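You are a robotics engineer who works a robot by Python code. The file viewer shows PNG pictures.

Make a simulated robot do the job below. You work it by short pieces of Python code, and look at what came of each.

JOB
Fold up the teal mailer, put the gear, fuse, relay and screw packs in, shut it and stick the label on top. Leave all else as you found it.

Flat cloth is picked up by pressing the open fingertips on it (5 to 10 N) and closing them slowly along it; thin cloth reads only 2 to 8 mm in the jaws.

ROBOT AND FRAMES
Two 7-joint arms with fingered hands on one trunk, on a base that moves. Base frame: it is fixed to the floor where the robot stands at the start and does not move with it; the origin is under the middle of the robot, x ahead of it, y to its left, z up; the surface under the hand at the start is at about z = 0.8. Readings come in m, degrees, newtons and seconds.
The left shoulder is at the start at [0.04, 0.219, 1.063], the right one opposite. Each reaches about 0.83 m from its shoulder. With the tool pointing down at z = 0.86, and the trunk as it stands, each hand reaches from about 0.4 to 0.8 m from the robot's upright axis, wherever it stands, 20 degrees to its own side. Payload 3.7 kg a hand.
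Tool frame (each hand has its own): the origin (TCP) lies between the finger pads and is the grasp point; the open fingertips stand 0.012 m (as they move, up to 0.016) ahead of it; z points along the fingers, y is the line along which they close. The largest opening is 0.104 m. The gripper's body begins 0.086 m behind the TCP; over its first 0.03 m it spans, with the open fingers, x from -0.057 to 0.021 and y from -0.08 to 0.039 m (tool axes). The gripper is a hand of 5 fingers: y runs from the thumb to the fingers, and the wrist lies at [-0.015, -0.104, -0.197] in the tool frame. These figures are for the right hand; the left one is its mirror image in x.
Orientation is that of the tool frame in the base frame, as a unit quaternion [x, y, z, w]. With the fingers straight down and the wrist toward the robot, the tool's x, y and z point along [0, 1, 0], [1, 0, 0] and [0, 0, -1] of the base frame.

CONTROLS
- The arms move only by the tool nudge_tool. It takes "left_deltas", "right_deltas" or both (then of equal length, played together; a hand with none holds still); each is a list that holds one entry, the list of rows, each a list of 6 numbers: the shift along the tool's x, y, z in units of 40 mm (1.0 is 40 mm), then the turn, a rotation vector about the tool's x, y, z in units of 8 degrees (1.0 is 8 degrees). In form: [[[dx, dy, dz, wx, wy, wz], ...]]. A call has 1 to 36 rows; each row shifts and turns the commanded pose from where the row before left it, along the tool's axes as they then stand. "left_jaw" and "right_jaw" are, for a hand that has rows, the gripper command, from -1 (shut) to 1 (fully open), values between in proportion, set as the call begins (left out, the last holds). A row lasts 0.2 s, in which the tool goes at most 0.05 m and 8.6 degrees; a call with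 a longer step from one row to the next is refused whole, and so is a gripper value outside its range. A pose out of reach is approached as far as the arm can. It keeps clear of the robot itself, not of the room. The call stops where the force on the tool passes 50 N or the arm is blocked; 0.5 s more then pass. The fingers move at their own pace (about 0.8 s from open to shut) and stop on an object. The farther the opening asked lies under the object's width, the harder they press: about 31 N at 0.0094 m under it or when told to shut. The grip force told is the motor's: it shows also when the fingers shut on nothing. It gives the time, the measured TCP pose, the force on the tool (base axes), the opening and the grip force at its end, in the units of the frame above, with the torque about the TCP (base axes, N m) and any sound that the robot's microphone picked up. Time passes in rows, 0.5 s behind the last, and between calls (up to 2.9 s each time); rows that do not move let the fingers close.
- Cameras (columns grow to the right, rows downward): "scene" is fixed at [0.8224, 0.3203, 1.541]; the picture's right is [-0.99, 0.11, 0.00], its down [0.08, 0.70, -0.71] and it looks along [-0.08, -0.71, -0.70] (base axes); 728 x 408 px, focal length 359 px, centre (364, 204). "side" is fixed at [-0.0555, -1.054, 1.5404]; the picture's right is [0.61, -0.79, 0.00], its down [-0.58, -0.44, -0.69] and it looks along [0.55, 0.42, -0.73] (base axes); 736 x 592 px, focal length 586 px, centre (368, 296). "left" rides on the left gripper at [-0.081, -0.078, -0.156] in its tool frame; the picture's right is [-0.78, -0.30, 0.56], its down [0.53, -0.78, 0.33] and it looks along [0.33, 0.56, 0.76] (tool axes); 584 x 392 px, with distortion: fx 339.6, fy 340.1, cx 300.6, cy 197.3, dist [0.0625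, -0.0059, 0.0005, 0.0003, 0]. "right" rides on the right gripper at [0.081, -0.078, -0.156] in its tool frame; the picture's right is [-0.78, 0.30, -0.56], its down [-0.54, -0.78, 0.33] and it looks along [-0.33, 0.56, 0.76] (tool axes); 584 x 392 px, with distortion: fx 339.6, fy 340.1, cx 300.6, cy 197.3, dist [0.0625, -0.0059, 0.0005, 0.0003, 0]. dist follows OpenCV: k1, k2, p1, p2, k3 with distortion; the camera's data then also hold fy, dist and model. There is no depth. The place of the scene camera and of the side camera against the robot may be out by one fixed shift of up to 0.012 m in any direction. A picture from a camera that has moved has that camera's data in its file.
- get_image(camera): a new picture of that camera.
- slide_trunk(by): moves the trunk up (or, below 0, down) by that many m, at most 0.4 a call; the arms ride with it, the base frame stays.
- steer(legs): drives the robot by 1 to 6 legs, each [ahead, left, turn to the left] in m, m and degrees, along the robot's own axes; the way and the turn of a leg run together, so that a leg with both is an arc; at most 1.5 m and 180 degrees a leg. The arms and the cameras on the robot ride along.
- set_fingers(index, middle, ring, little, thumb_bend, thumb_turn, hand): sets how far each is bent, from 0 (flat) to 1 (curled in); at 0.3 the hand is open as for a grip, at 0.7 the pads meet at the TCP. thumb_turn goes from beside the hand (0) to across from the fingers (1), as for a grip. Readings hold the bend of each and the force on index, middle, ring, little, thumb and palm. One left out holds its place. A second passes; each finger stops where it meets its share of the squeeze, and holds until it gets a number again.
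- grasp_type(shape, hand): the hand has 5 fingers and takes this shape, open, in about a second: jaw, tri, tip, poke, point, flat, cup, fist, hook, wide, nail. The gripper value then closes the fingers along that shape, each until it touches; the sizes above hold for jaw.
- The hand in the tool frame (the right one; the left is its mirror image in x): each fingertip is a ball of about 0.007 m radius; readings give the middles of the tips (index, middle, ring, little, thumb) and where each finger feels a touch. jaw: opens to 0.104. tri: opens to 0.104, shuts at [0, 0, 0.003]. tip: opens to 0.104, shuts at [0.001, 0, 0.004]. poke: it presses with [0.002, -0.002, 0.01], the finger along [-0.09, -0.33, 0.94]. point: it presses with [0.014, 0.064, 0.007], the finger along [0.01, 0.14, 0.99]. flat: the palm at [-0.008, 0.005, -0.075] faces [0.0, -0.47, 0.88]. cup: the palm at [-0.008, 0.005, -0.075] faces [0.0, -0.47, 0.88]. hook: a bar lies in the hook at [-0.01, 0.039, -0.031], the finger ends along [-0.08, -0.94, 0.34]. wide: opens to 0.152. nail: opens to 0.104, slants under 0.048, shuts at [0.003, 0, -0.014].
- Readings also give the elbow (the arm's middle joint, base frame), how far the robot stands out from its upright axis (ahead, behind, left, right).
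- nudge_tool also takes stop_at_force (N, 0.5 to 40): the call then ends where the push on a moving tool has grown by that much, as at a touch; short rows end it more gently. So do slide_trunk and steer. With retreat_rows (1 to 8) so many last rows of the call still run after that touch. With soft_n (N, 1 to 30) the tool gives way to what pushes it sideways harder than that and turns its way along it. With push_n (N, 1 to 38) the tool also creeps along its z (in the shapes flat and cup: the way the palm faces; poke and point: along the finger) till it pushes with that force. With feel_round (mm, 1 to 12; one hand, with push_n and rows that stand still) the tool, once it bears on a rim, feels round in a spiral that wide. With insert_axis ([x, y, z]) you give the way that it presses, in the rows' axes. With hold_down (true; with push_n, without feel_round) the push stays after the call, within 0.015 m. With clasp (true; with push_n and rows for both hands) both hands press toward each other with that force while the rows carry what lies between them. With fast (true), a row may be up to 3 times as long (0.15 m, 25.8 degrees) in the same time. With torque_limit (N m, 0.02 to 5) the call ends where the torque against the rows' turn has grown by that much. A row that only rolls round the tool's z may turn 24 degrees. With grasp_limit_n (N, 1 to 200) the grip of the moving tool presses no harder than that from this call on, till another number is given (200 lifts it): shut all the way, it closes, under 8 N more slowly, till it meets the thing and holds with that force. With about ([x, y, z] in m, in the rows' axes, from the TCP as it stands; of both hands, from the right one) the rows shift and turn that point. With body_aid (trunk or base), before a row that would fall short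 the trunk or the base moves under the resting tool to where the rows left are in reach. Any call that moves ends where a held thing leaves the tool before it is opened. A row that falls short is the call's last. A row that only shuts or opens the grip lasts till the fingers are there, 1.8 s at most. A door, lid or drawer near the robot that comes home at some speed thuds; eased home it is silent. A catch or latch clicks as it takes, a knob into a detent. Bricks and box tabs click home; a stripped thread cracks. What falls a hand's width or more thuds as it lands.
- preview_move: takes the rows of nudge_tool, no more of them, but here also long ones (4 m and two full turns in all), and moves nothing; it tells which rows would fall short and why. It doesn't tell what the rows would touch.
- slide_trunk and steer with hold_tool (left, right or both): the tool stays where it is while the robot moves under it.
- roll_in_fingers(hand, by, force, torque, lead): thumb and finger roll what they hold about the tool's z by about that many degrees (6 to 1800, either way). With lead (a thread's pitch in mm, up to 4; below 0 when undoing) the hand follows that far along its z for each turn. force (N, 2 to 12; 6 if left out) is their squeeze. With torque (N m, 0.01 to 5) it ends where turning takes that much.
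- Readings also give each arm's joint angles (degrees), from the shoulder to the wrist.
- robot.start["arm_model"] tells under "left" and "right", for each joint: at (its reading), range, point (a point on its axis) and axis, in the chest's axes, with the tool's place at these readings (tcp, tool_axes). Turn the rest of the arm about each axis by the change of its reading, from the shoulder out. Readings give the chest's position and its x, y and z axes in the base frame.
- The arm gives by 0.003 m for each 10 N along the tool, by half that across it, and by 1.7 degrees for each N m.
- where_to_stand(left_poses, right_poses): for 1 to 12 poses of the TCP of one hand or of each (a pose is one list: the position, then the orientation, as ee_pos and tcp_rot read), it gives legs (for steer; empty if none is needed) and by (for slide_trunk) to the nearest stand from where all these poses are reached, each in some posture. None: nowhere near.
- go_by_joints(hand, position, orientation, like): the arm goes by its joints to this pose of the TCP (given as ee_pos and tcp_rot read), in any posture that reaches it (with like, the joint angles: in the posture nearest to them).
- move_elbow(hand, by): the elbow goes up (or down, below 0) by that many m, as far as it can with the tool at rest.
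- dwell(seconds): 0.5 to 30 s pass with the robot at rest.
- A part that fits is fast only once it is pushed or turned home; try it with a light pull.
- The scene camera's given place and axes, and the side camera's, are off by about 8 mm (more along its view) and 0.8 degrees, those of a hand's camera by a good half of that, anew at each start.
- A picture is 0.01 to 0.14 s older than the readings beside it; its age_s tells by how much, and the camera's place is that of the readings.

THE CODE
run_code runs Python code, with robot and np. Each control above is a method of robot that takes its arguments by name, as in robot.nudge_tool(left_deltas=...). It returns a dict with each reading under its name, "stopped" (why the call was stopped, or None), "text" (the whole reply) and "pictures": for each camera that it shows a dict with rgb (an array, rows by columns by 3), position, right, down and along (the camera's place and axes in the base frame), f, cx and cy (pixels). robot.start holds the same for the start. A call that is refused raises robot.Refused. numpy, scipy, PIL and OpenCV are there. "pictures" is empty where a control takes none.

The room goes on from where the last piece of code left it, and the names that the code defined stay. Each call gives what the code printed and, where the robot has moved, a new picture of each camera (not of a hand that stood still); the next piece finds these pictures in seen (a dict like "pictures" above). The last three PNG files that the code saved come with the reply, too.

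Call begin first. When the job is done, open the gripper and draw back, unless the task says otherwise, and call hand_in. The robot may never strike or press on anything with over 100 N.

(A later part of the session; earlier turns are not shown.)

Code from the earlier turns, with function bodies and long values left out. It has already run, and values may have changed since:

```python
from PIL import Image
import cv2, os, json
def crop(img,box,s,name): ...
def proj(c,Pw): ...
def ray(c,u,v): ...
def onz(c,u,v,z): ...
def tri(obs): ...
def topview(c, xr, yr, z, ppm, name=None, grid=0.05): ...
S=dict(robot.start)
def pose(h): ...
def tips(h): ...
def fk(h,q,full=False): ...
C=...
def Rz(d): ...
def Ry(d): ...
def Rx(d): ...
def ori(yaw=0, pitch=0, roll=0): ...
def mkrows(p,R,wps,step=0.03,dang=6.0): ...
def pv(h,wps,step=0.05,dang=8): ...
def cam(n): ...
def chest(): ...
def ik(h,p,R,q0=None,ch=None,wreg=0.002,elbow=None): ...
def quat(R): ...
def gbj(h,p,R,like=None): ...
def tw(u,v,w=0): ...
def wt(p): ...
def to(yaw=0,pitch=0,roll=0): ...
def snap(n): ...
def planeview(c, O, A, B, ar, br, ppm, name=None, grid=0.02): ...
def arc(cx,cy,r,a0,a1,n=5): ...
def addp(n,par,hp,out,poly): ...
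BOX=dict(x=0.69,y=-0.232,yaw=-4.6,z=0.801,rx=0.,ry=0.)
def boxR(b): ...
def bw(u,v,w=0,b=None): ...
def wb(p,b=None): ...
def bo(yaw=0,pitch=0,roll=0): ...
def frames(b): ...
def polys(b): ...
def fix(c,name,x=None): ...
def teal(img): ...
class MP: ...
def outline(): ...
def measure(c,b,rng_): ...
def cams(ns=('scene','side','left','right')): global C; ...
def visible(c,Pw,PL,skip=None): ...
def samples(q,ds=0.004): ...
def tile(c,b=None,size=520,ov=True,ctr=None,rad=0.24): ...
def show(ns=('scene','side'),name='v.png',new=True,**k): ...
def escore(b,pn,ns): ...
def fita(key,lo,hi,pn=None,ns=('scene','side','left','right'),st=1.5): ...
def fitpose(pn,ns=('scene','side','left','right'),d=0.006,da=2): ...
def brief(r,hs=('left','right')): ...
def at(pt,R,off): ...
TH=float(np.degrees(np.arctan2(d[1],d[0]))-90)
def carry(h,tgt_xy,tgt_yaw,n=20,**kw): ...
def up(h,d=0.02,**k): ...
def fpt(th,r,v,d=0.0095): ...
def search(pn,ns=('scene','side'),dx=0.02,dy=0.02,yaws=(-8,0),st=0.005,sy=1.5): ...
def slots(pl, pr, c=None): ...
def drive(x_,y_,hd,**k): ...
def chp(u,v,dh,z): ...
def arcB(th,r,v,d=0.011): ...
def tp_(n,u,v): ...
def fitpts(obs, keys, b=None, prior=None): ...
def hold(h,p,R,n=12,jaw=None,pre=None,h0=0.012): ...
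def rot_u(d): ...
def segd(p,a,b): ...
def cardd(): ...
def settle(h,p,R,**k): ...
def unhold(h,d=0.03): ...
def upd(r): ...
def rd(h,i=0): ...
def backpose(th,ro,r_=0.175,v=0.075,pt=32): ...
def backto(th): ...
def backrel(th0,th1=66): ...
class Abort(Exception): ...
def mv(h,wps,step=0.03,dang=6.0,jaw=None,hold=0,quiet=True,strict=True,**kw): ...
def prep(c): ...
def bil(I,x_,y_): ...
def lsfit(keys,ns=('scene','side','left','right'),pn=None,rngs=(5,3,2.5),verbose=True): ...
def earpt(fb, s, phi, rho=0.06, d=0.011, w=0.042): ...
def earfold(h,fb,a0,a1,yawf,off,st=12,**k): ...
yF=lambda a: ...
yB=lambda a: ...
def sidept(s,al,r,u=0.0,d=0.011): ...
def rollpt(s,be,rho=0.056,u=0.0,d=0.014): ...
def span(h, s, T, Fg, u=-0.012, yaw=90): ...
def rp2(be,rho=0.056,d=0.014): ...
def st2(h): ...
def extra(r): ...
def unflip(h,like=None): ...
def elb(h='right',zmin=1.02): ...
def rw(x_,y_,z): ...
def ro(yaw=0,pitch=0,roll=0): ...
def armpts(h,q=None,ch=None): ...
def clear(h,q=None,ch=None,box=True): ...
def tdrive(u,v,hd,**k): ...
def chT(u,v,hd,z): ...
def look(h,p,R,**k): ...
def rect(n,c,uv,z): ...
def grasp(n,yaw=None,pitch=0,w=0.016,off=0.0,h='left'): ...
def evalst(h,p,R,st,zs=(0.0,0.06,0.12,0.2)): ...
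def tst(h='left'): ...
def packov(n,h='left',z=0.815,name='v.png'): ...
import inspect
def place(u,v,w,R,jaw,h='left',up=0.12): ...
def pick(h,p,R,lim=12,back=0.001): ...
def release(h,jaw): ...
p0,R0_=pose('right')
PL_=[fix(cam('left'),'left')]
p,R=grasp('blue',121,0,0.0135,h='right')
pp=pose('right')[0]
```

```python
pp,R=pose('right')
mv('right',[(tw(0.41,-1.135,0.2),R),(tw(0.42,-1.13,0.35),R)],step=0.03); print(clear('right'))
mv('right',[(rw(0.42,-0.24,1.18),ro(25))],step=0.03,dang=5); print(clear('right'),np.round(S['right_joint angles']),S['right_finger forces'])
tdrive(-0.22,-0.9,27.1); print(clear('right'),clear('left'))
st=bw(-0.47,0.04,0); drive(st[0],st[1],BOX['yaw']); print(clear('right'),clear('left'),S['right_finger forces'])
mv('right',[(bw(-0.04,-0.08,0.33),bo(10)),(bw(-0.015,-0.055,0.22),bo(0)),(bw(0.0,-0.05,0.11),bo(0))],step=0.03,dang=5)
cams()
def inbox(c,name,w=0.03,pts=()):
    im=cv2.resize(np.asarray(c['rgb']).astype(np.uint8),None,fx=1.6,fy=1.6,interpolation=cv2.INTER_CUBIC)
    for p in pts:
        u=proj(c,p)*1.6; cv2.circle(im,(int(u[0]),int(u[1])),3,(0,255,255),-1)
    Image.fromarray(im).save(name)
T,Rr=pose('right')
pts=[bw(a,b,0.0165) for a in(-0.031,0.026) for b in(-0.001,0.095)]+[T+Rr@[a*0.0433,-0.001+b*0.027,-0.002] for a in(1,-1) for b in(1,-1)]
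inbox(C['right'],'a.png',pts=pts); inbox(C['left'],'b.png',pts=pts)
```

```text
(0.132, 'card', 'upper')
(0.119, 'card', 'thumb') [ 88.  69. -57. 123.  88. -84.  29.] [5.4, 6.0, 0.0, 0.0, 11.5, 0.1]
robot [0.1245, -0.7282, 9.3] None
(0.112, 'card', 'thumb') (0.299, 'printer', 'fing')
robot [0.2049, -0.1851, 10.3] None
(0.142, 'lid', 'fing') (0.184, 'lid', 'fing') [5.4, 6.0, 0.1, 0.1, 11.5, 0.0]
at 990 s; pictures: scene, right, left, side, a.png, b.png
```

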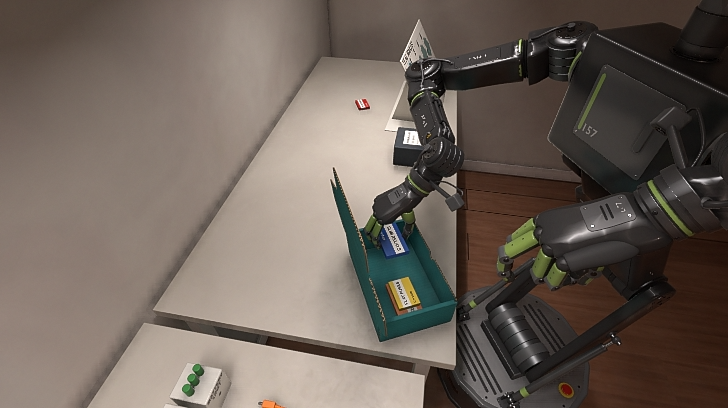

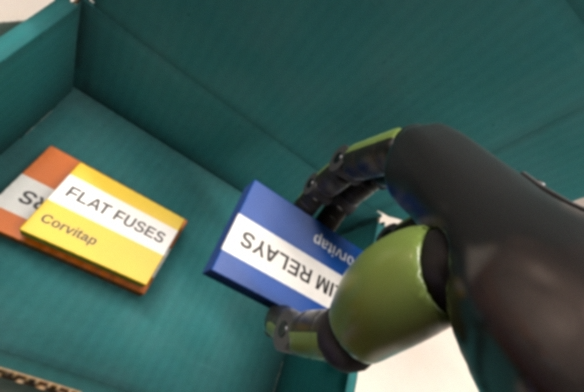

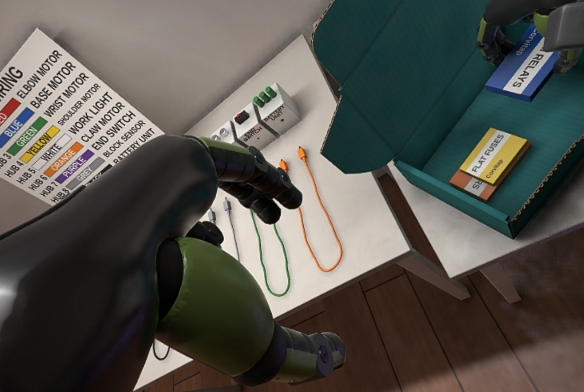

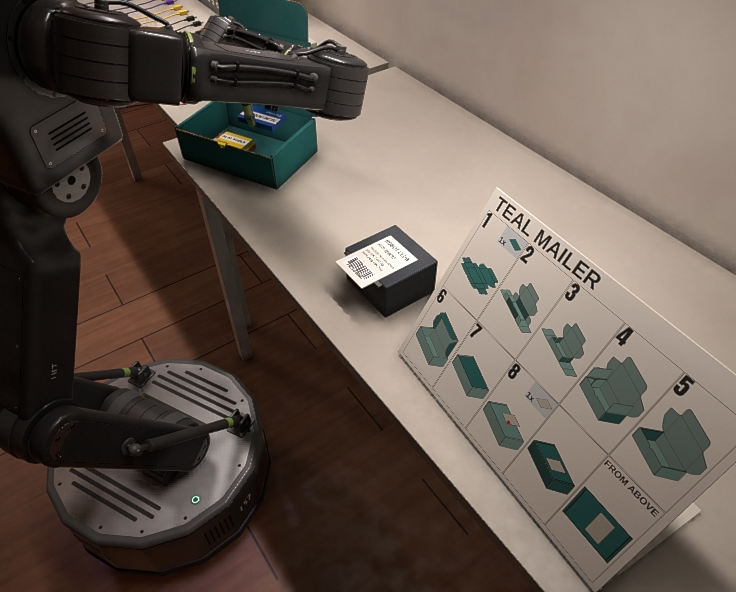

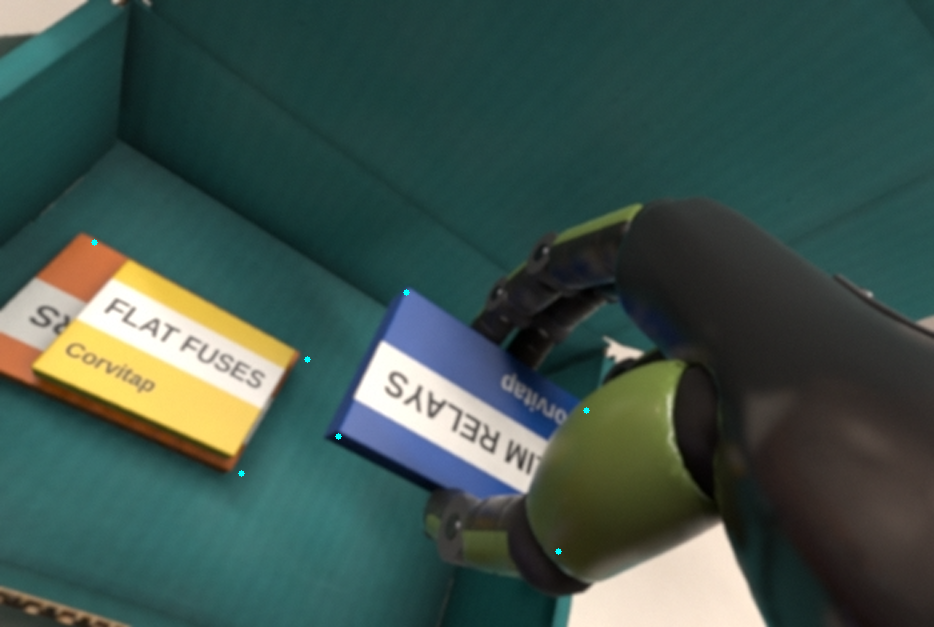

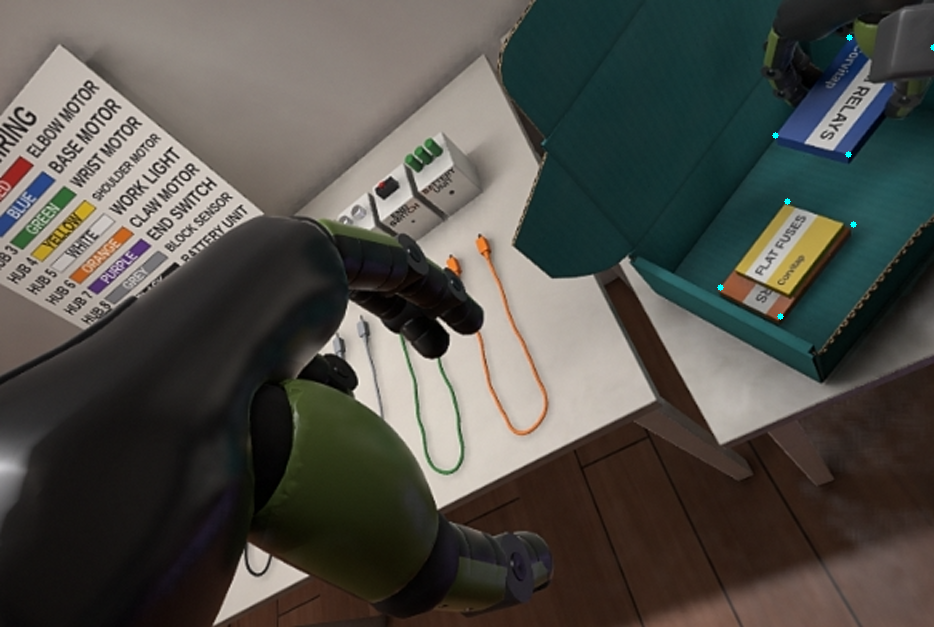

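```python
r=place(0.0,-0.049,0.015,bo(0),0.3,h='right')
b=wb(pose('right')[0]); assert b[2]<0.02 and r['stopped']
release('right',0.36)
mv('right',[(bw(-0.03,-0.07,0.24),bo(10))],step=0.03)
show(('scene','right'))
mv('right',[(rw(0.40,-0.24,1.18),ro(25))],step=0.03); print(np.round(S['right_joint angles']),S['chest position'])
```

```text
STOPPED: stopped in row 8 (right hand): the force on the tool changed by as much as was asked; the commanded pose now lies on the row's line, as far along as t
  >> right_touch: [[0.0091, 0.0273, 0.0044], [-0.0091, 0.0259, 0.0037], -, -, [0.0002, -0.0279, 0.0028]]
   R box mm [  0.8 -51.2  16. ] F [ 0.6 -0.4 -0.7] w 0.0473 ff [5.4, 6.1, 0.0, 0.0, 11.6, 0.0] q [ 58  33 -91 102  21 -70  84]
   err mm [ 0.8 -2.2  9. ] deg 0.2
0.0721 [0.0, 0.0, 0.0, 0.0, 0.0, 0.1] None
[ 90.  72. -59. 126.  90. -83.  30.] [0.209, -0.1817, 1.2338]
at 1001 s; pictures: scene, right, side, v.png
```

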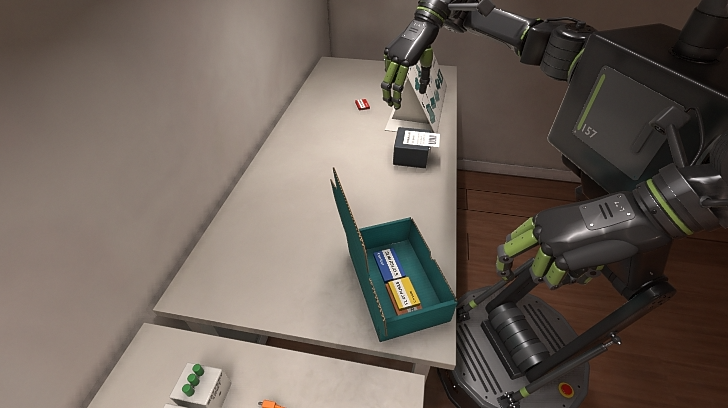

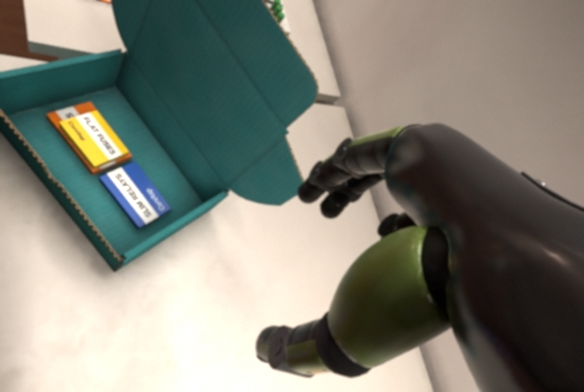

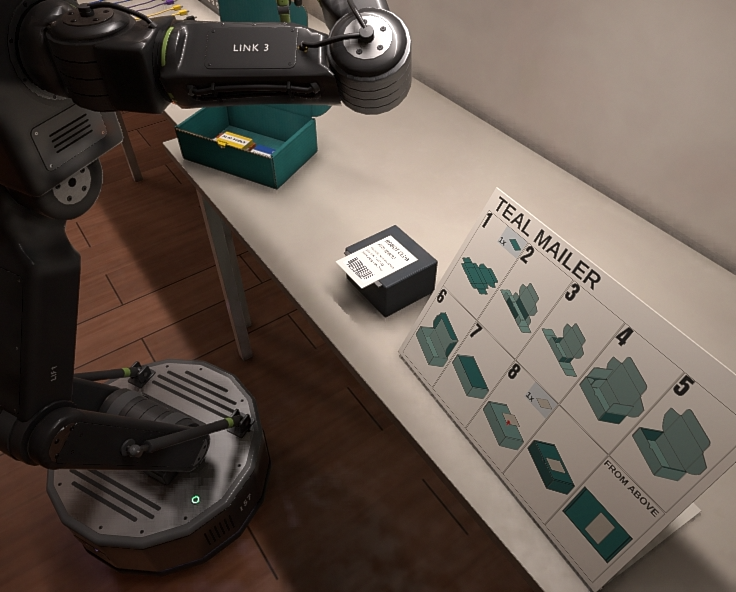

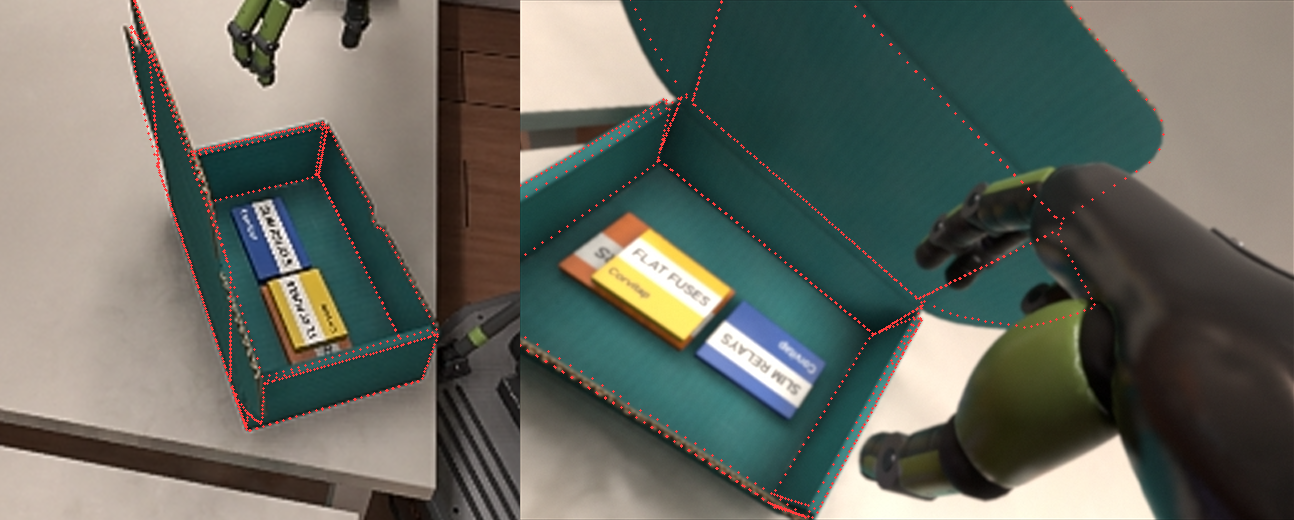

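```python
tdrive(-0.16,-0.99,45); print(clear('right'),clear('left'))
p,R=grasp('red',114.2,0,0.0135,h='right')
mv('right',[(tw(0.40,-1.0,0.35),R)],step=0.03,dang=5,jaw=0.85); print(clear('right'),wt(np.array(S['right_elbow'])).round(2),np.round(S['right_joint angles']))
for w,du in ((0.22,0.012),(0.12,0)):
    mv('right',[(p+[0,0,w-0.0135]+Rz(TH)@[du,0,0],R)],step=0.03); print(clear('right'),wt(np.array(S['right_elbow'])).round(2),np.round(S['right_joint angles']))
c=packov('red','right',name='a.png'); PL_.append(fix(cam('left'),'left'))
```

```text
robot [0.1521, -0.8358, 28.0] None
(0.117, 'card', 'thumb') (0.298, 'printer', 'fing')
(0.116, 'card', 'elbow') [ 0.29 -1.3   0.44] [ 79.  85. -56.  96. 122. -91. -51.]
(0.11, 'card', 'elbow') [ 0.28 -1.31  0.43] [ 64.  88. -66. 100. 121. -69. -64.]
(0.074, 'card', 'cam') [ 0.28 -1.31  0.41] [ 53.  86. -72. 100. 121. -54. -72.]
at 1012 s; pictures: scene, right, left, side, a.png
```

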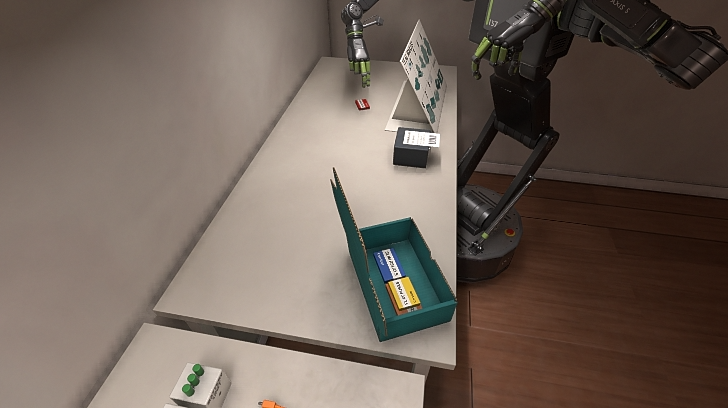

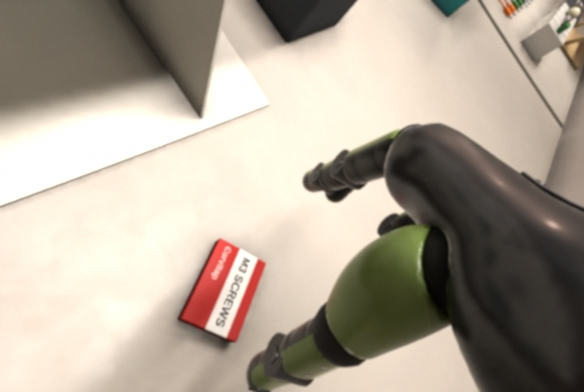

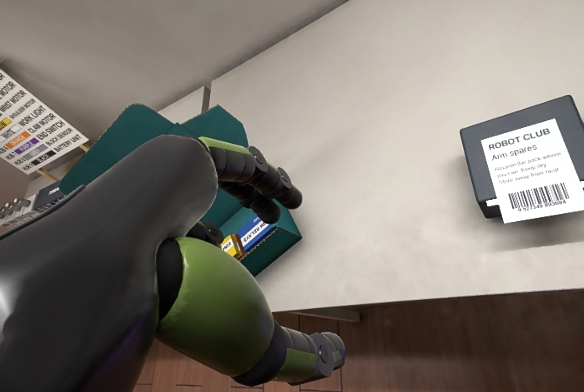

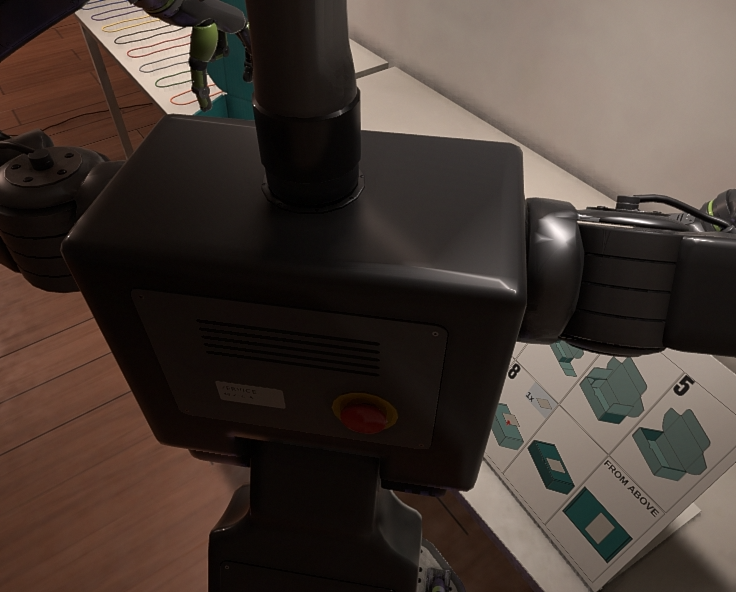

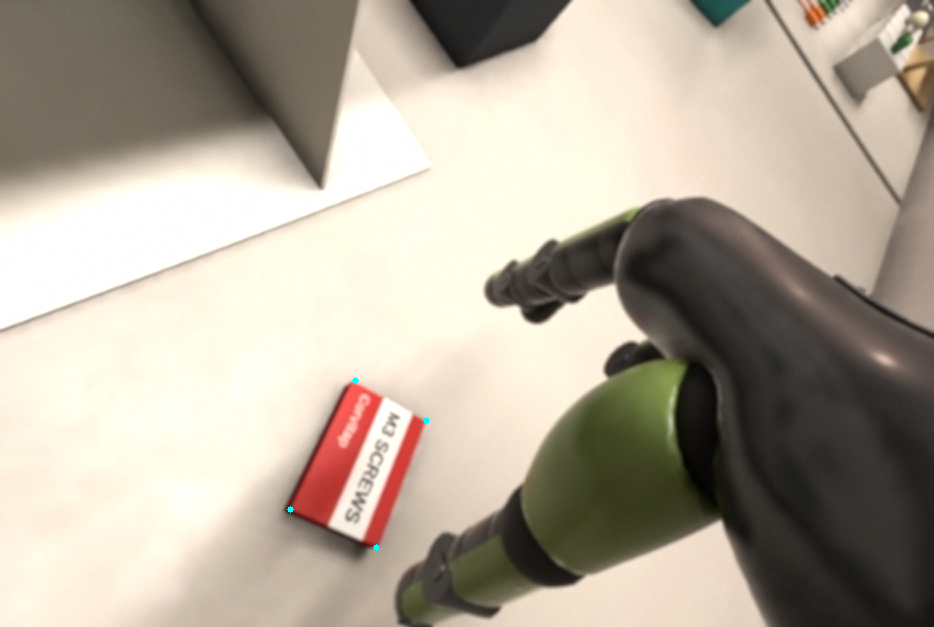

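```python
p,R=grasp('red',114.2,0,0.0135,h='right')
pick('right',p,R)
pp=pose('right')[0]; print(clear('right'))
mv('right',[(pp+[0,0,0.03],R)],step=0.008,hold=3)
print(S['right_width'],S['right_finger forces'],S['right_touch'])
assert 0.055<S['right_width']<0.07
mv('right',[(tw(0.395,-0.995,0.2),R),(tw(0.40,-1.0,0.36),R)],step=0.03); print(clear('right'))
mv('right',[(rw(0.42,-0.24,1.18),ro(25))],step=0.03,dang=5); print(clear('right'),np.round(S['right_joint angles']),S['right_finger forces'])
```

```text
(0.074, 'stand', 'fing') [ 53.  81. -83.  94. 124. -46. -80.]
touch at [ 0.3821 -0.9895  0.0124] True [0.0076 0.0088 0.068  0.0749 0.0093]
[ 0.3816 -0.9897  0.012 ] 0.0678 [0.4, 9.0, 0.1, 0.0, 9.0, 0.0] [None, [-0.0079, 0.0368, 0.0042], None, None, [0.0007, -0.0295, 0.003]]
(0.053, 'stand', 'fing')
0.0674 [0.1, 9.1, 0.0, 0.0, 9.0, 0.0] [None, [-0.0083, 0.0373, 0.004], None, None, [0.0004, -0.0297, 0.0033]]
(0.113, 'card', 'elbow')
(0.121, 'card', 'upper') [ 88.  68. -56. 123.  88. -84.  29.] [0.0, 8.8, 0.0, 0.0, 8.8, 0.0]
at 1026 s; pictures: scene, right, side
```

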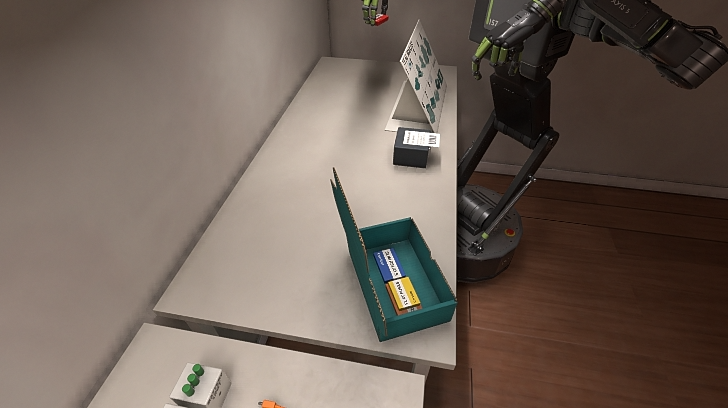

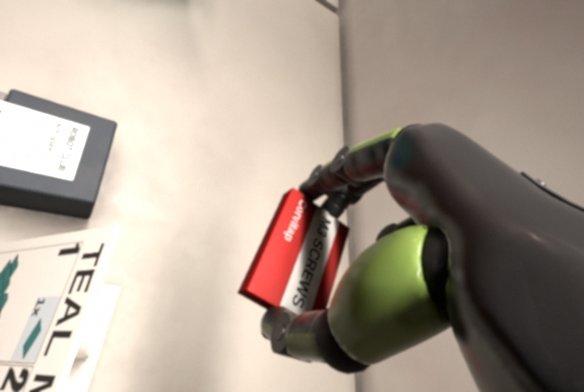

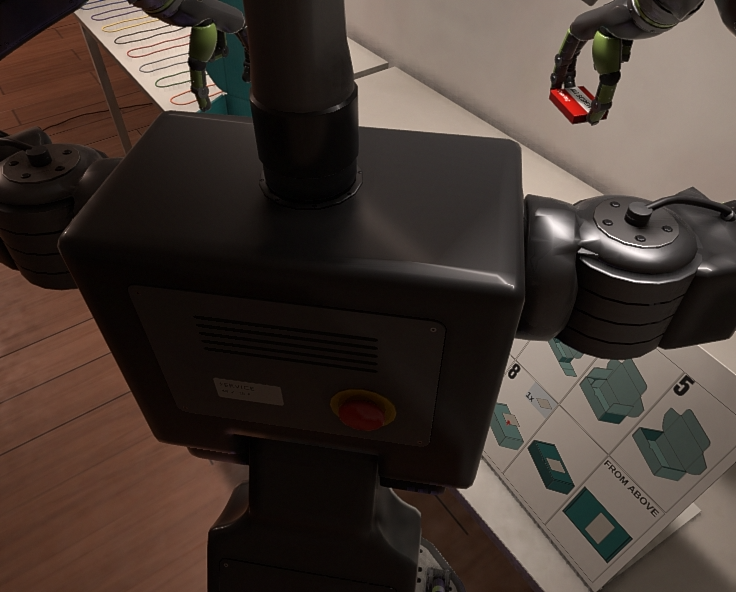

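```python
tdrive(-0.22,-0.88,27.1); print(clear('right'),clear('left'),S['right_finger forces'],S['right_touch'])
st=bw(-0.47,0.04,0); drive(st[0],st[1],BOX['yaw']); print(clear('right'),clear('left'),S['right_finger forces'],S['right_touch'])
mv('right',[(bw(-0.04,-0.08,0.33),bo(10)),(bw(-0.015,-0.055,0.22),bo(0)),(bw(-0.003,-0.048,0.075),bo(0))],step=0.03,dang=5)
print(S['right_finger forces'],S['right_touch'])
show(('scene','right'),ov=False)
```

```text
robot [0.1286, -0.7059, 9.2] None
(0.115, 'card', 'thumb') (0.309, 'printer', 'fing') [0.0, 8.7, 0.1, 0.0, 8.9, 0.1] [None, [-0.0077, 0.0357, 0.0042], None, None, [0.0002, -0.029, 0.0027]]
robot [0.2199, -0.1809, 9.3] None
(0.141, 'lid', 'fing') (0.172, 'lid', 'fing') [0.1, 8.7, 0.0, 0.1, 8.9, 0.0] [None, [-0.008, 0.0362, 0.0035], None, None, [-0.0006, -0.029, 0.0037]]
[0.0, 8.6, 0.0, 0.0, 8.6, 0.1] [None, [-0.0081, 0.0368, 0.0037], None, None, [-0.0003, -0.0286, 0.0032]]
at 1036 s; pictures: scene, right, left, side, v.png
```

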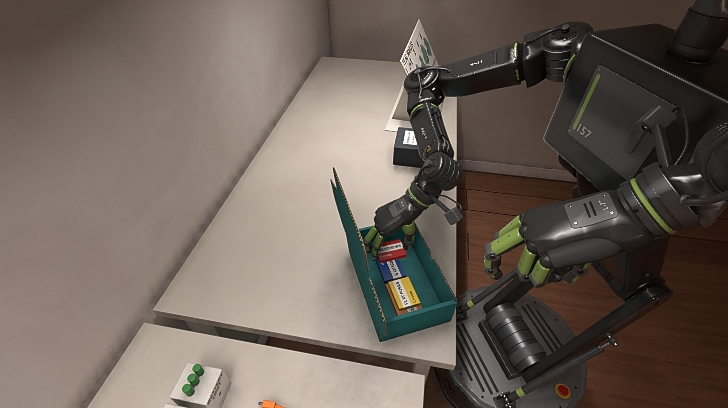

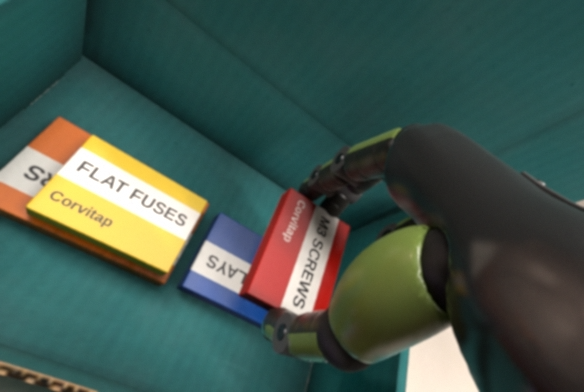

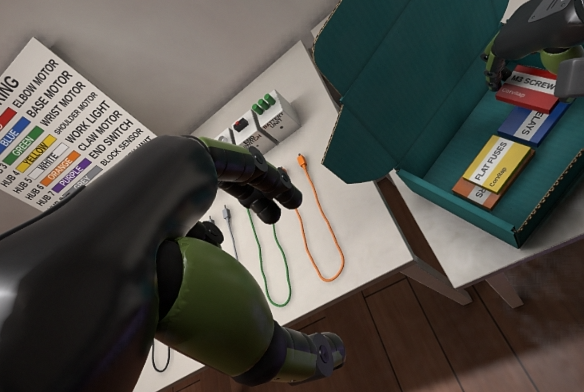

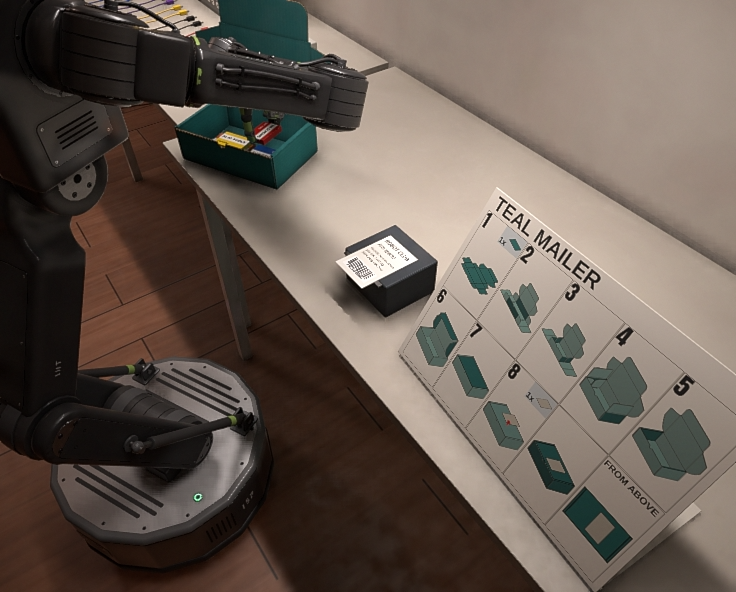

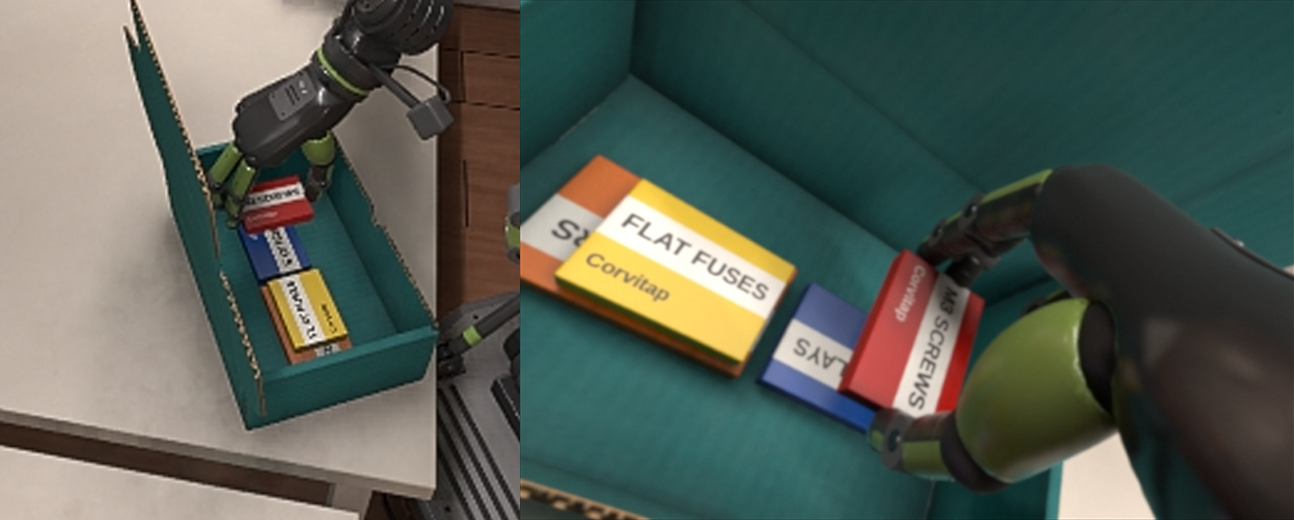

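```python
R=bo(0)
mv('right',[(bw(-0.005,-0.046,0.048),R)],step=0.01)
r=mv('right',[(bw(-0.005,-0.046,0.024),R)],step=0.002,stop_at_force=3,quiet=False)
```

```text
STOPPED: stopped in row 13 (right hand): the force on the tool changed by as much as was asked; the commanded pose now lies on the row's line, as far along as 
  >> right_touch: [-, [-0.0081, 0.037, 0.0042], -, -, [0.0001, -0.0293, 0.003]]
   R box mm [ -5.2 -45.5  28.4] F [-0.3  0.5 -0.4] w 0.0675 ff [0.0, 8.7, 0.0, 0.0, 9.0, 0.0] q [ 59  32 -92 106  22 -74  85]
   err mm [-0.2  0.5  4.4] deg 0.5
at 1040 s; pictures: scene, right, side
```

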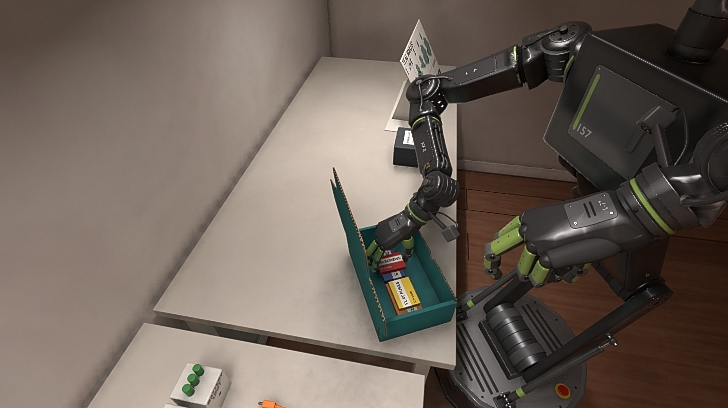

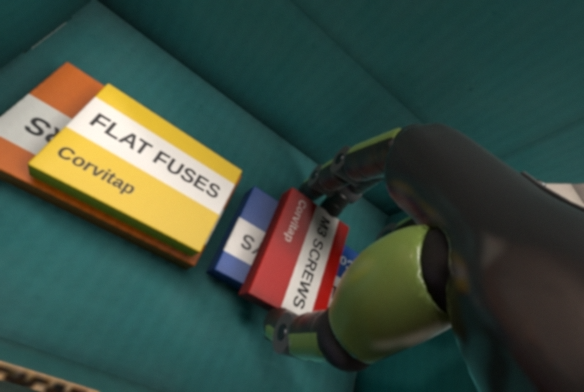

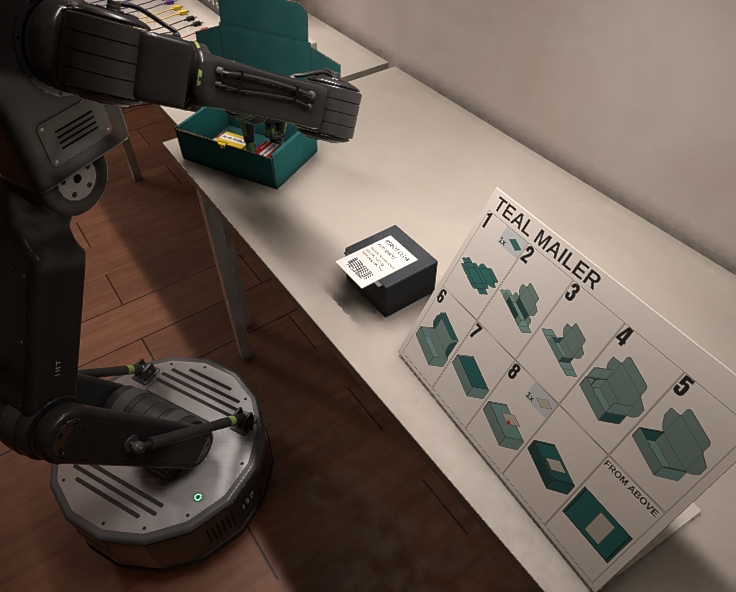

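```python
release('right',0.6)
mv('right',[(bw(-0.03,-0.07,0.22),bo(10))],step=0.03)
show(('scene','right'))
```

```text
0.085 [0.0, 0.1, 0.0, 0.1, 0.0, 0.0] None
at 1046 s; pictures: scene, right, side, v.png
```

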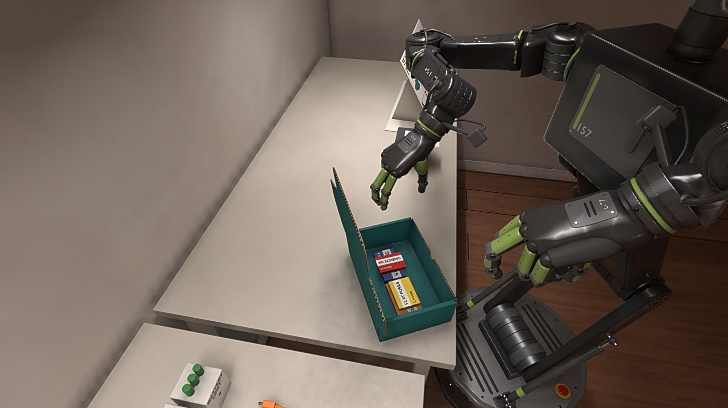

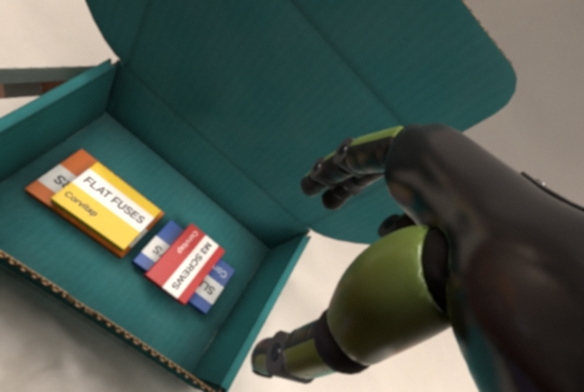

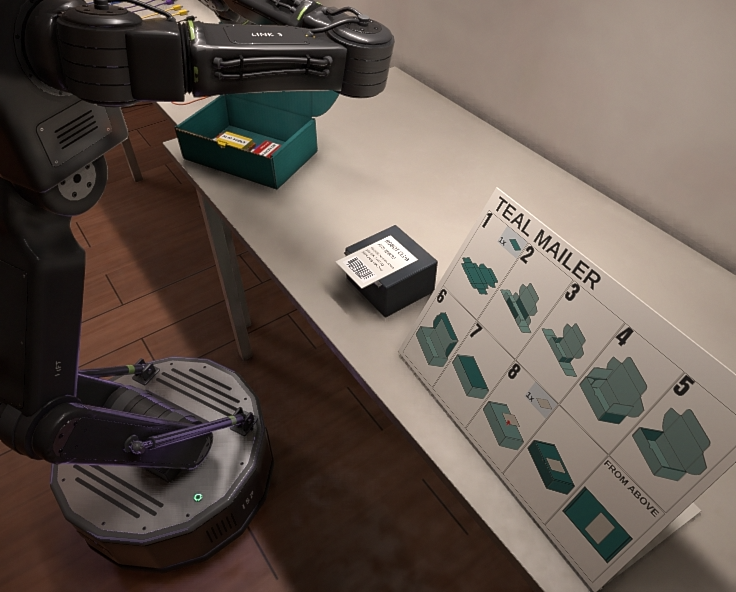

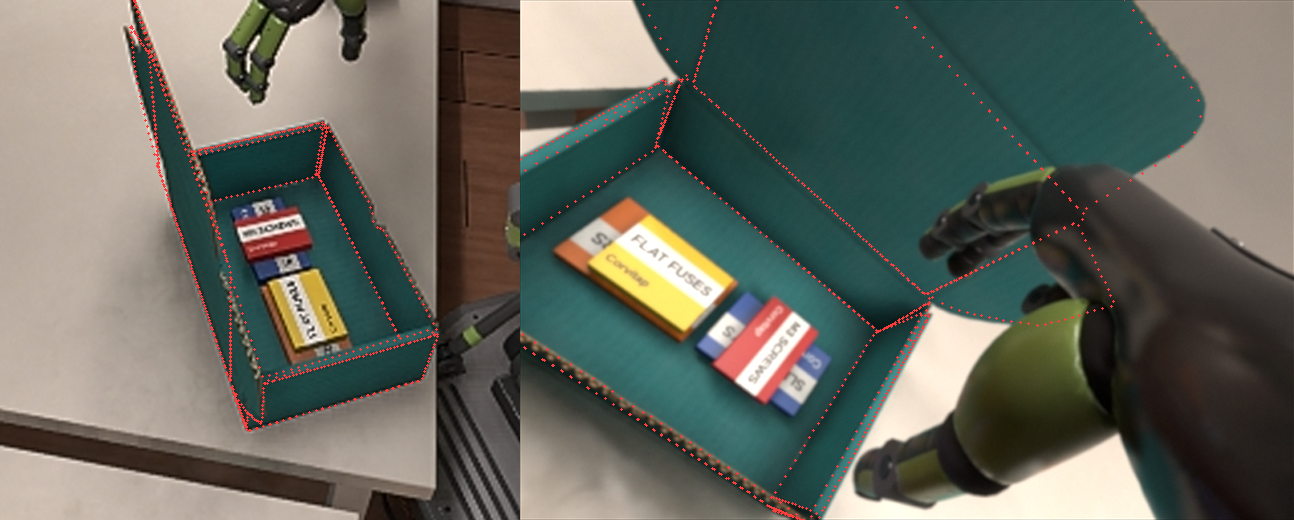

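```python
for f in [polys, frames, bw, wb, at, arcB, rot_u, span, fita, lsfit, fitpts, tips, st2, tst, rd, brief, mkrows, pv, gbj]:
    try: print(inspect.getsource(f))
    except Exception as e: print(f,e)
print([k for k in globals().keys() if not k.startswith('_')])
im=np.asarray(C['side']['rgb']).astype(np.uint8)[290:560,390:680]
Image.fromarray(im).resize((1160,1080),Image.LANCZOS).save('a.png')
```

```text
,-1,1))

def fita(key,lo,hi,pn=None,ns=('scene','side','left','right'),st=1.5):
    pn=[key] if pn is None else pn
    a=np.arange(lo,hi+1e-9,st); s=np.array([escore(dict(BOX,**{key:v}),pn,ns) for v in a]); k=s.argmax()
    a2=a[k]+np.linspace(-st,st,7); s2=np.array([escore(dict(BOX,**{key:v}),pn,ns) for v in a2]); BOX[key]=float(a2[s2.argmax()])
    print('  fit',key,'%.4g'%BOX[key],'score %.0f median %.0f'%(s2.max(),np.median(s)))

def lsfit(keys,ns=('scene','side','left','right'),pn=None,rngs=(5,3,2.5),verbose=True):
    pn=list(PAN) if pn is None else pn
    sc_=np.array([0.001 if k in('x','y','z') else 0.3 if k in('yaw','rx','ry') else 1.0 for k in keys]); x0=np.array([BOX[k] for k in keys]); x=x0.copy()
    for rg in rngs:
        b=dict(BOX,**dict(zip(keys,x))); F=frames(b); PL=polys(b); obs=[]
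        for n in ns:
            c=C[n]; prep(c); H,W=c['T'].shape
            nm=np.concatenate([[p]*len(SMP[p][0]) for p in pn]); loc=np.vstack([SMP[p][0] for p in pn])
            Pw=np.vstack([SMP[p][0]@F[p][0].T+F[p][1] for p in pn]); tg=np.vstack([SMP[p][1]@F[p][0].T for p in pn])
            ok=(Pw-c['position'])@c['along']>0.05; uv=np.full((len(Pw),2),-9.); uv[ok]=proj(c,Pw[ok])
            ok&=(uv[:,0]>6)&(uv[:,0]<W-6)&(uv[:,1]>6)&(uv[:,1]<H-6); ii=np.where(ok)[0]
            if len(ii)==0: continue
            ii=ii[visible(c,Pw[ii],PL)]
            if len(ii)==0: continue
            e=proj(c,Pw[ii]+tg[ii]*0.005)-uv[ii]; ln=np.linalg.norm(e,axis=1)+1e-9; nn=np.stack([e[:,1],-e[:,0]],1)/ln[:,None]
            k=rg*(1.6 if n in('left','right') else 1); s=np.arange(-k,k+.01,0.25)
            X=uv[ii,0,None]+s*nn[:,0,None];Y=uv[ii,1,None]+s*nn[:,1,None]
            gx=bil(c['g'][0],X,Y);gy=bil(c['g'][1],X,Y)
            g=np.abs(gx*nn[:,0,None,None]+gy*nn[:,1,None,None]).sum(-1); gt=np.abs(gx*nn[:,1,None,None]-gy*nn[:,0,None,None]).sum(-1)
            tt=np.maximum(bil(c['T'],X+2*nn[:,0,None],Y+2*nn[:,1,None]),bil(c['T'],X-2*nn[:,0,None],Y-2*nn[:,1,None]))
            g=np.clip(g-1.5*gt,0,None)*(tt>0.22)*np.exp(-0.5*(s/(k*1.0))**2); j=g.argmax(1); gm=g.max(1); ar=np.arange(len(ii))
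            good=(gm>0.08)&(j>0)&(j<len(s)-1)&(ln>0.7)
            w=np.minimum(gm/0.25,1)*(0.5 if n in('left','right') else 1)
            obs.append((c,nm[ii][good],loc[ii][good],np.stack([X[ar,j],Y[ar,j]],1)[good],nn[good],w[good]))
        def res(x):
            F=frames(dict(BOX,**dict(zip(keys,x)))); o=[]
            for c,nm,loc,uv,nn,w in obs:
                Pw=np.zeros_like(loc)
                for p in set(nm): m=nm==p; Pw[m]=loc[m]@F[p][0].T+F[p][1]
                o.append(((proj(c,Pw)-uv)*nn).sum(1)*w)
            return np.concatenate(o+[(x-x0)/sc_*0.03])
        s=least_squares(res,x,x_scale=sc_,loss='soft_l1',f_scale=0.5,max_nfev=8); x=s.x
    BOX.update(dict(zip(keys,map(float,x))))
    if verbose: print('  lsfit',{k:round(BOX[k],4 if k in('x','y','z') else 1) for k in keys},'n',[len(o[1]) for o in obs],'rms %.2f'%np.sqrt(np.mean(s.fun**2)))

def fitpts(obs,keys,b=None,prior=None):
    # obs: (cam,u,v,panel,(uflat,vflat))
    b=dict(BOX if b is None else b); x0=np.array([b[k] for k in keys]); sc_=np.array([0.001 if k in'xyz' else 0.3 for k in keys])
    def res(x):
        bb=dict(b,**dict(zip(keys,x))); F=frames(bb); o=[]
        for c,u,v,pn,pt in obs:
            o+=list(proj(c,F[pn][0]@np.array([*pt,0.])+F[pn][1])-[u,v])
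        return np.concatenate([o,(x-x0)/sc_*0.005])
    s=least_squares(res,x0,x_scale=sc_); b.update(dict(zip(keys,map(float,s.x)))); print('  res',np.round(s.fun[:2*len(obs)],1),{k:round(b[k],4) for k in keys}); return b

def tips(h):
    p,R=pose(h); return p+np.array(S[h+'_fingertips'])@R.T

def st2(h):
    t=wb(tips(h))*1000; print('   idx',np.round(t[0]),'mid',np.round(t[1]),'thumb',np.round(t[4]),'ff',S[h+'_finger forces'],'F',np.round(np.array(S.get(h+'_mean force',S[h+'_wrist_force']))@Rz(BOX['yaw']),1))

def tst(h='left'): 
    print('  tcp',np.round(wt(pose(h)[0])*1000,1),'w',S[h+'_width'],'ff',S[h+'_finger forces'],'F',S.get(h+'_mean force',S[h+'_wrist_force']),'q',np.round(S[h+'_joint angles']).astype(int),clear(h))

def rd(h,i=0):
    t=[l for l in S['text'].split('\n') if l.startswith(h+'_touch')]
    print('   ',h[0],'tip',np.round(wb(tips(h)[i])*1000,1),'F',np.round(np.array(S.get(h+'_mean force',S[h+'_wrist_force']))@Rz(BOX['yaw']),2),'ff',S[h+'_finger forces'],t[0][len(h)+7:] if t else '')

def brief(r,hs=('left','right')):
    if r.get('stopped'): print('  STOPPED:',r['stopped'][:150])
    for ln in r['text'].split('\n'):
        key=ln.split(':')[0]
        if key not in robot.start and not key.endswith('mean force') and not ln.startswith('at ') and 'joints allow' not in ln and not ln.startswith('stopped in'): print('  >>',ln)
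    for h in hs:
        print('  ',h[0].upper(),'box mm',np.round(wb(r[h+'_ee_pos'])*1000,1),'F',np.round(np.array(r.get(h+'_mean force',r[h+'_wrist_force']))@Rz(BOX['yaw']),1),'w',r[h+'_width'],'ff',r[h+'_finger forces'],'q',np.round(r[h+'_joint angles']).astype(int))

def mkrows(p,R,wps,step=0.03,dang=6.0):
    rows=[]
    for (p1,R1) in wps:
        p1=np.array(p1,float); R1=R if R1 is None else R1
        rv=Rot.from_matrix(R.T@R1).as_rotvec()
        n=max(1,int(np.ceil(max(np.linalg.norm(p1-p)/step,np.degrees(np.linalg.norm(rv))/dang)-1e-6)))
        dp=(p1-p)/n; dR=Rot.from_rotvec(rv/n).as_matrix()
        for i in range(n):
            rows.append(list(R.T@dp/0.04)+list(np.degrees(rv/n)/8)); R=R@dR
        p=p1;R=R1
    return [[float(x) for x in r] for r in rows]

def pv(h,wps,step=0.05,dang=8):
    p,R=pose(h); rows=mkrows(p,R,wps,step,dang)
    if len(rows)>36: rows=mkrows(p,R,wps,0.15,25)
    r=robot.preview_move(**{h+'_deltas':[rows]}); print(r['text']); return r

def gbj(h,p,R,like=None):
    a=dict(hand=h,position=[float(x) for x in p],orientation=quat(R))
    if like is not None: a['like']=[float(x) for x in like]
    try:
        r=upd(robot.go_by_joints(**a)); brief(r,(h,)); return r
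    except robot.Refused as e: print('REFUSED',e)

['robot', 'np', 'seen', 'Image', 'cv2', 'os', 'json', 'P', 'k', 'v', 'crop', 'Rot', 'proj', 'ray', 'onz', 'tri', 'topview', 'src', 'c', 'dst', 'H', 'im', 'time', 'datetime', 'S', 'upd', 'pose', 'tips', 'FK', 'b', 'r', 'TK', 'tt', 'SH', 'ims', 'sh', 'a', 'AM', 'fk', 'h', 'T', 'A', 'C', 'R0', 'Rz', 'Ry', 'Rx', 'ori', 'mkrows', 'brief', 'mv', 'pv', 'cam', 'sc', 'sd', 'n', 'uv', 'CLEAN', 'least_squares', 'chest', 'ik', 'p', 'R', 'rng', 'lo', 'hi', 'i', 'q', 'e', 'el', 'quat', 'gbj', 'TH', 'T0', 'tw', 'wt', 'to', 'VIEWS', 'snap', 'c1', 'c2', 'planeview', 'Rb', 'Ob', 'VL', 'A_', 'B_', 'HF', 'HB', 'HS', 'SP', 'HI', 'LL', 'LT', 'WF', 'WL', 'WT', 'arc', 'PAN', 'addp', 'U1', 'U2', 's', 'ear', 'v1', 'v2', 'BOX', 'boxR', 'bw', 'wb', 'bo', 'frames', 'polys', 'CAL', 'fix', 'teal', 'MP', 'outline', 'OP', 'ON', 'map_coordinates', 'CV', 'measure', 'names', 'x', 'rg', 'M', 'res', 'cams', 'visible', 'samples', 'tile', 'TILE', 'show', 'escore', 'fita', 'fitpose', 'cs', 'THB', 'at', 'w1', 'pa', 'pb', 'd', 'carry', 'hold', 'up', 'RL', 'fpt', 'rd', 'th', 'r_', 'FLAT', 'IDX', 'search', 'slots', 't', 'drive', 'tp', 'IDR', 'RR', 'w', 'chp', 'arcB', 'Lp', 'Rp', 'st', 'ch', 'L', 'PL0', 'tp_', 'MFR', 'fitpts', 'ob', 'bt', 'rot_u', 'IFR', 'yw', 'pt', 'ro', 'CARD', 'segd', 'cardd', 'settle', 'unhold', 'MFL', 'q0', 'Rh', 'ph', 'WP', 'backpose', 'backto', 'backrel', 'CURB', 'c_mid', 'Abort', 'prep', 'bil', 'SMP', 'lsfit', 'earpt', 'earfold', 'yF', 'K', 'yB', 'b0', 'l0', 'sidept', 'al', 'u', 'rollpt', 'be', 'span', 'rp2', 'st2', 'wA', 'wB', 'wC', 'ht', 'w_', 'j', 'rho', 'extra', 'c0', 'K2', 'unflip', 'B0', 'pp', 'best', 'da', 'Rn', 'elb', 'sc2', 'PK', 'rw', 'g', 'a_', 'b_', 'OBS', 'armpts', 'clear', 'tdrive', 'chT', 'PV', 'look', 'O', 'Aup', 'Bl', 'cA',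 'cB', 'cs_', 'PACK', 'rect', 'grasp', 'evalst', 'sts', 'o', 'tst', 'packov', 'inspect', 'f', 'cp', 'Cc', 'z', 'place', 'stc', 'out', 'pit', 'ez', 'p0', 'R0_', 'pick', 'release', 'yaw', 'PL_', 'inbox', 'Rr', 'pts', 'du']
at 1046 s; pictures: a.png
```

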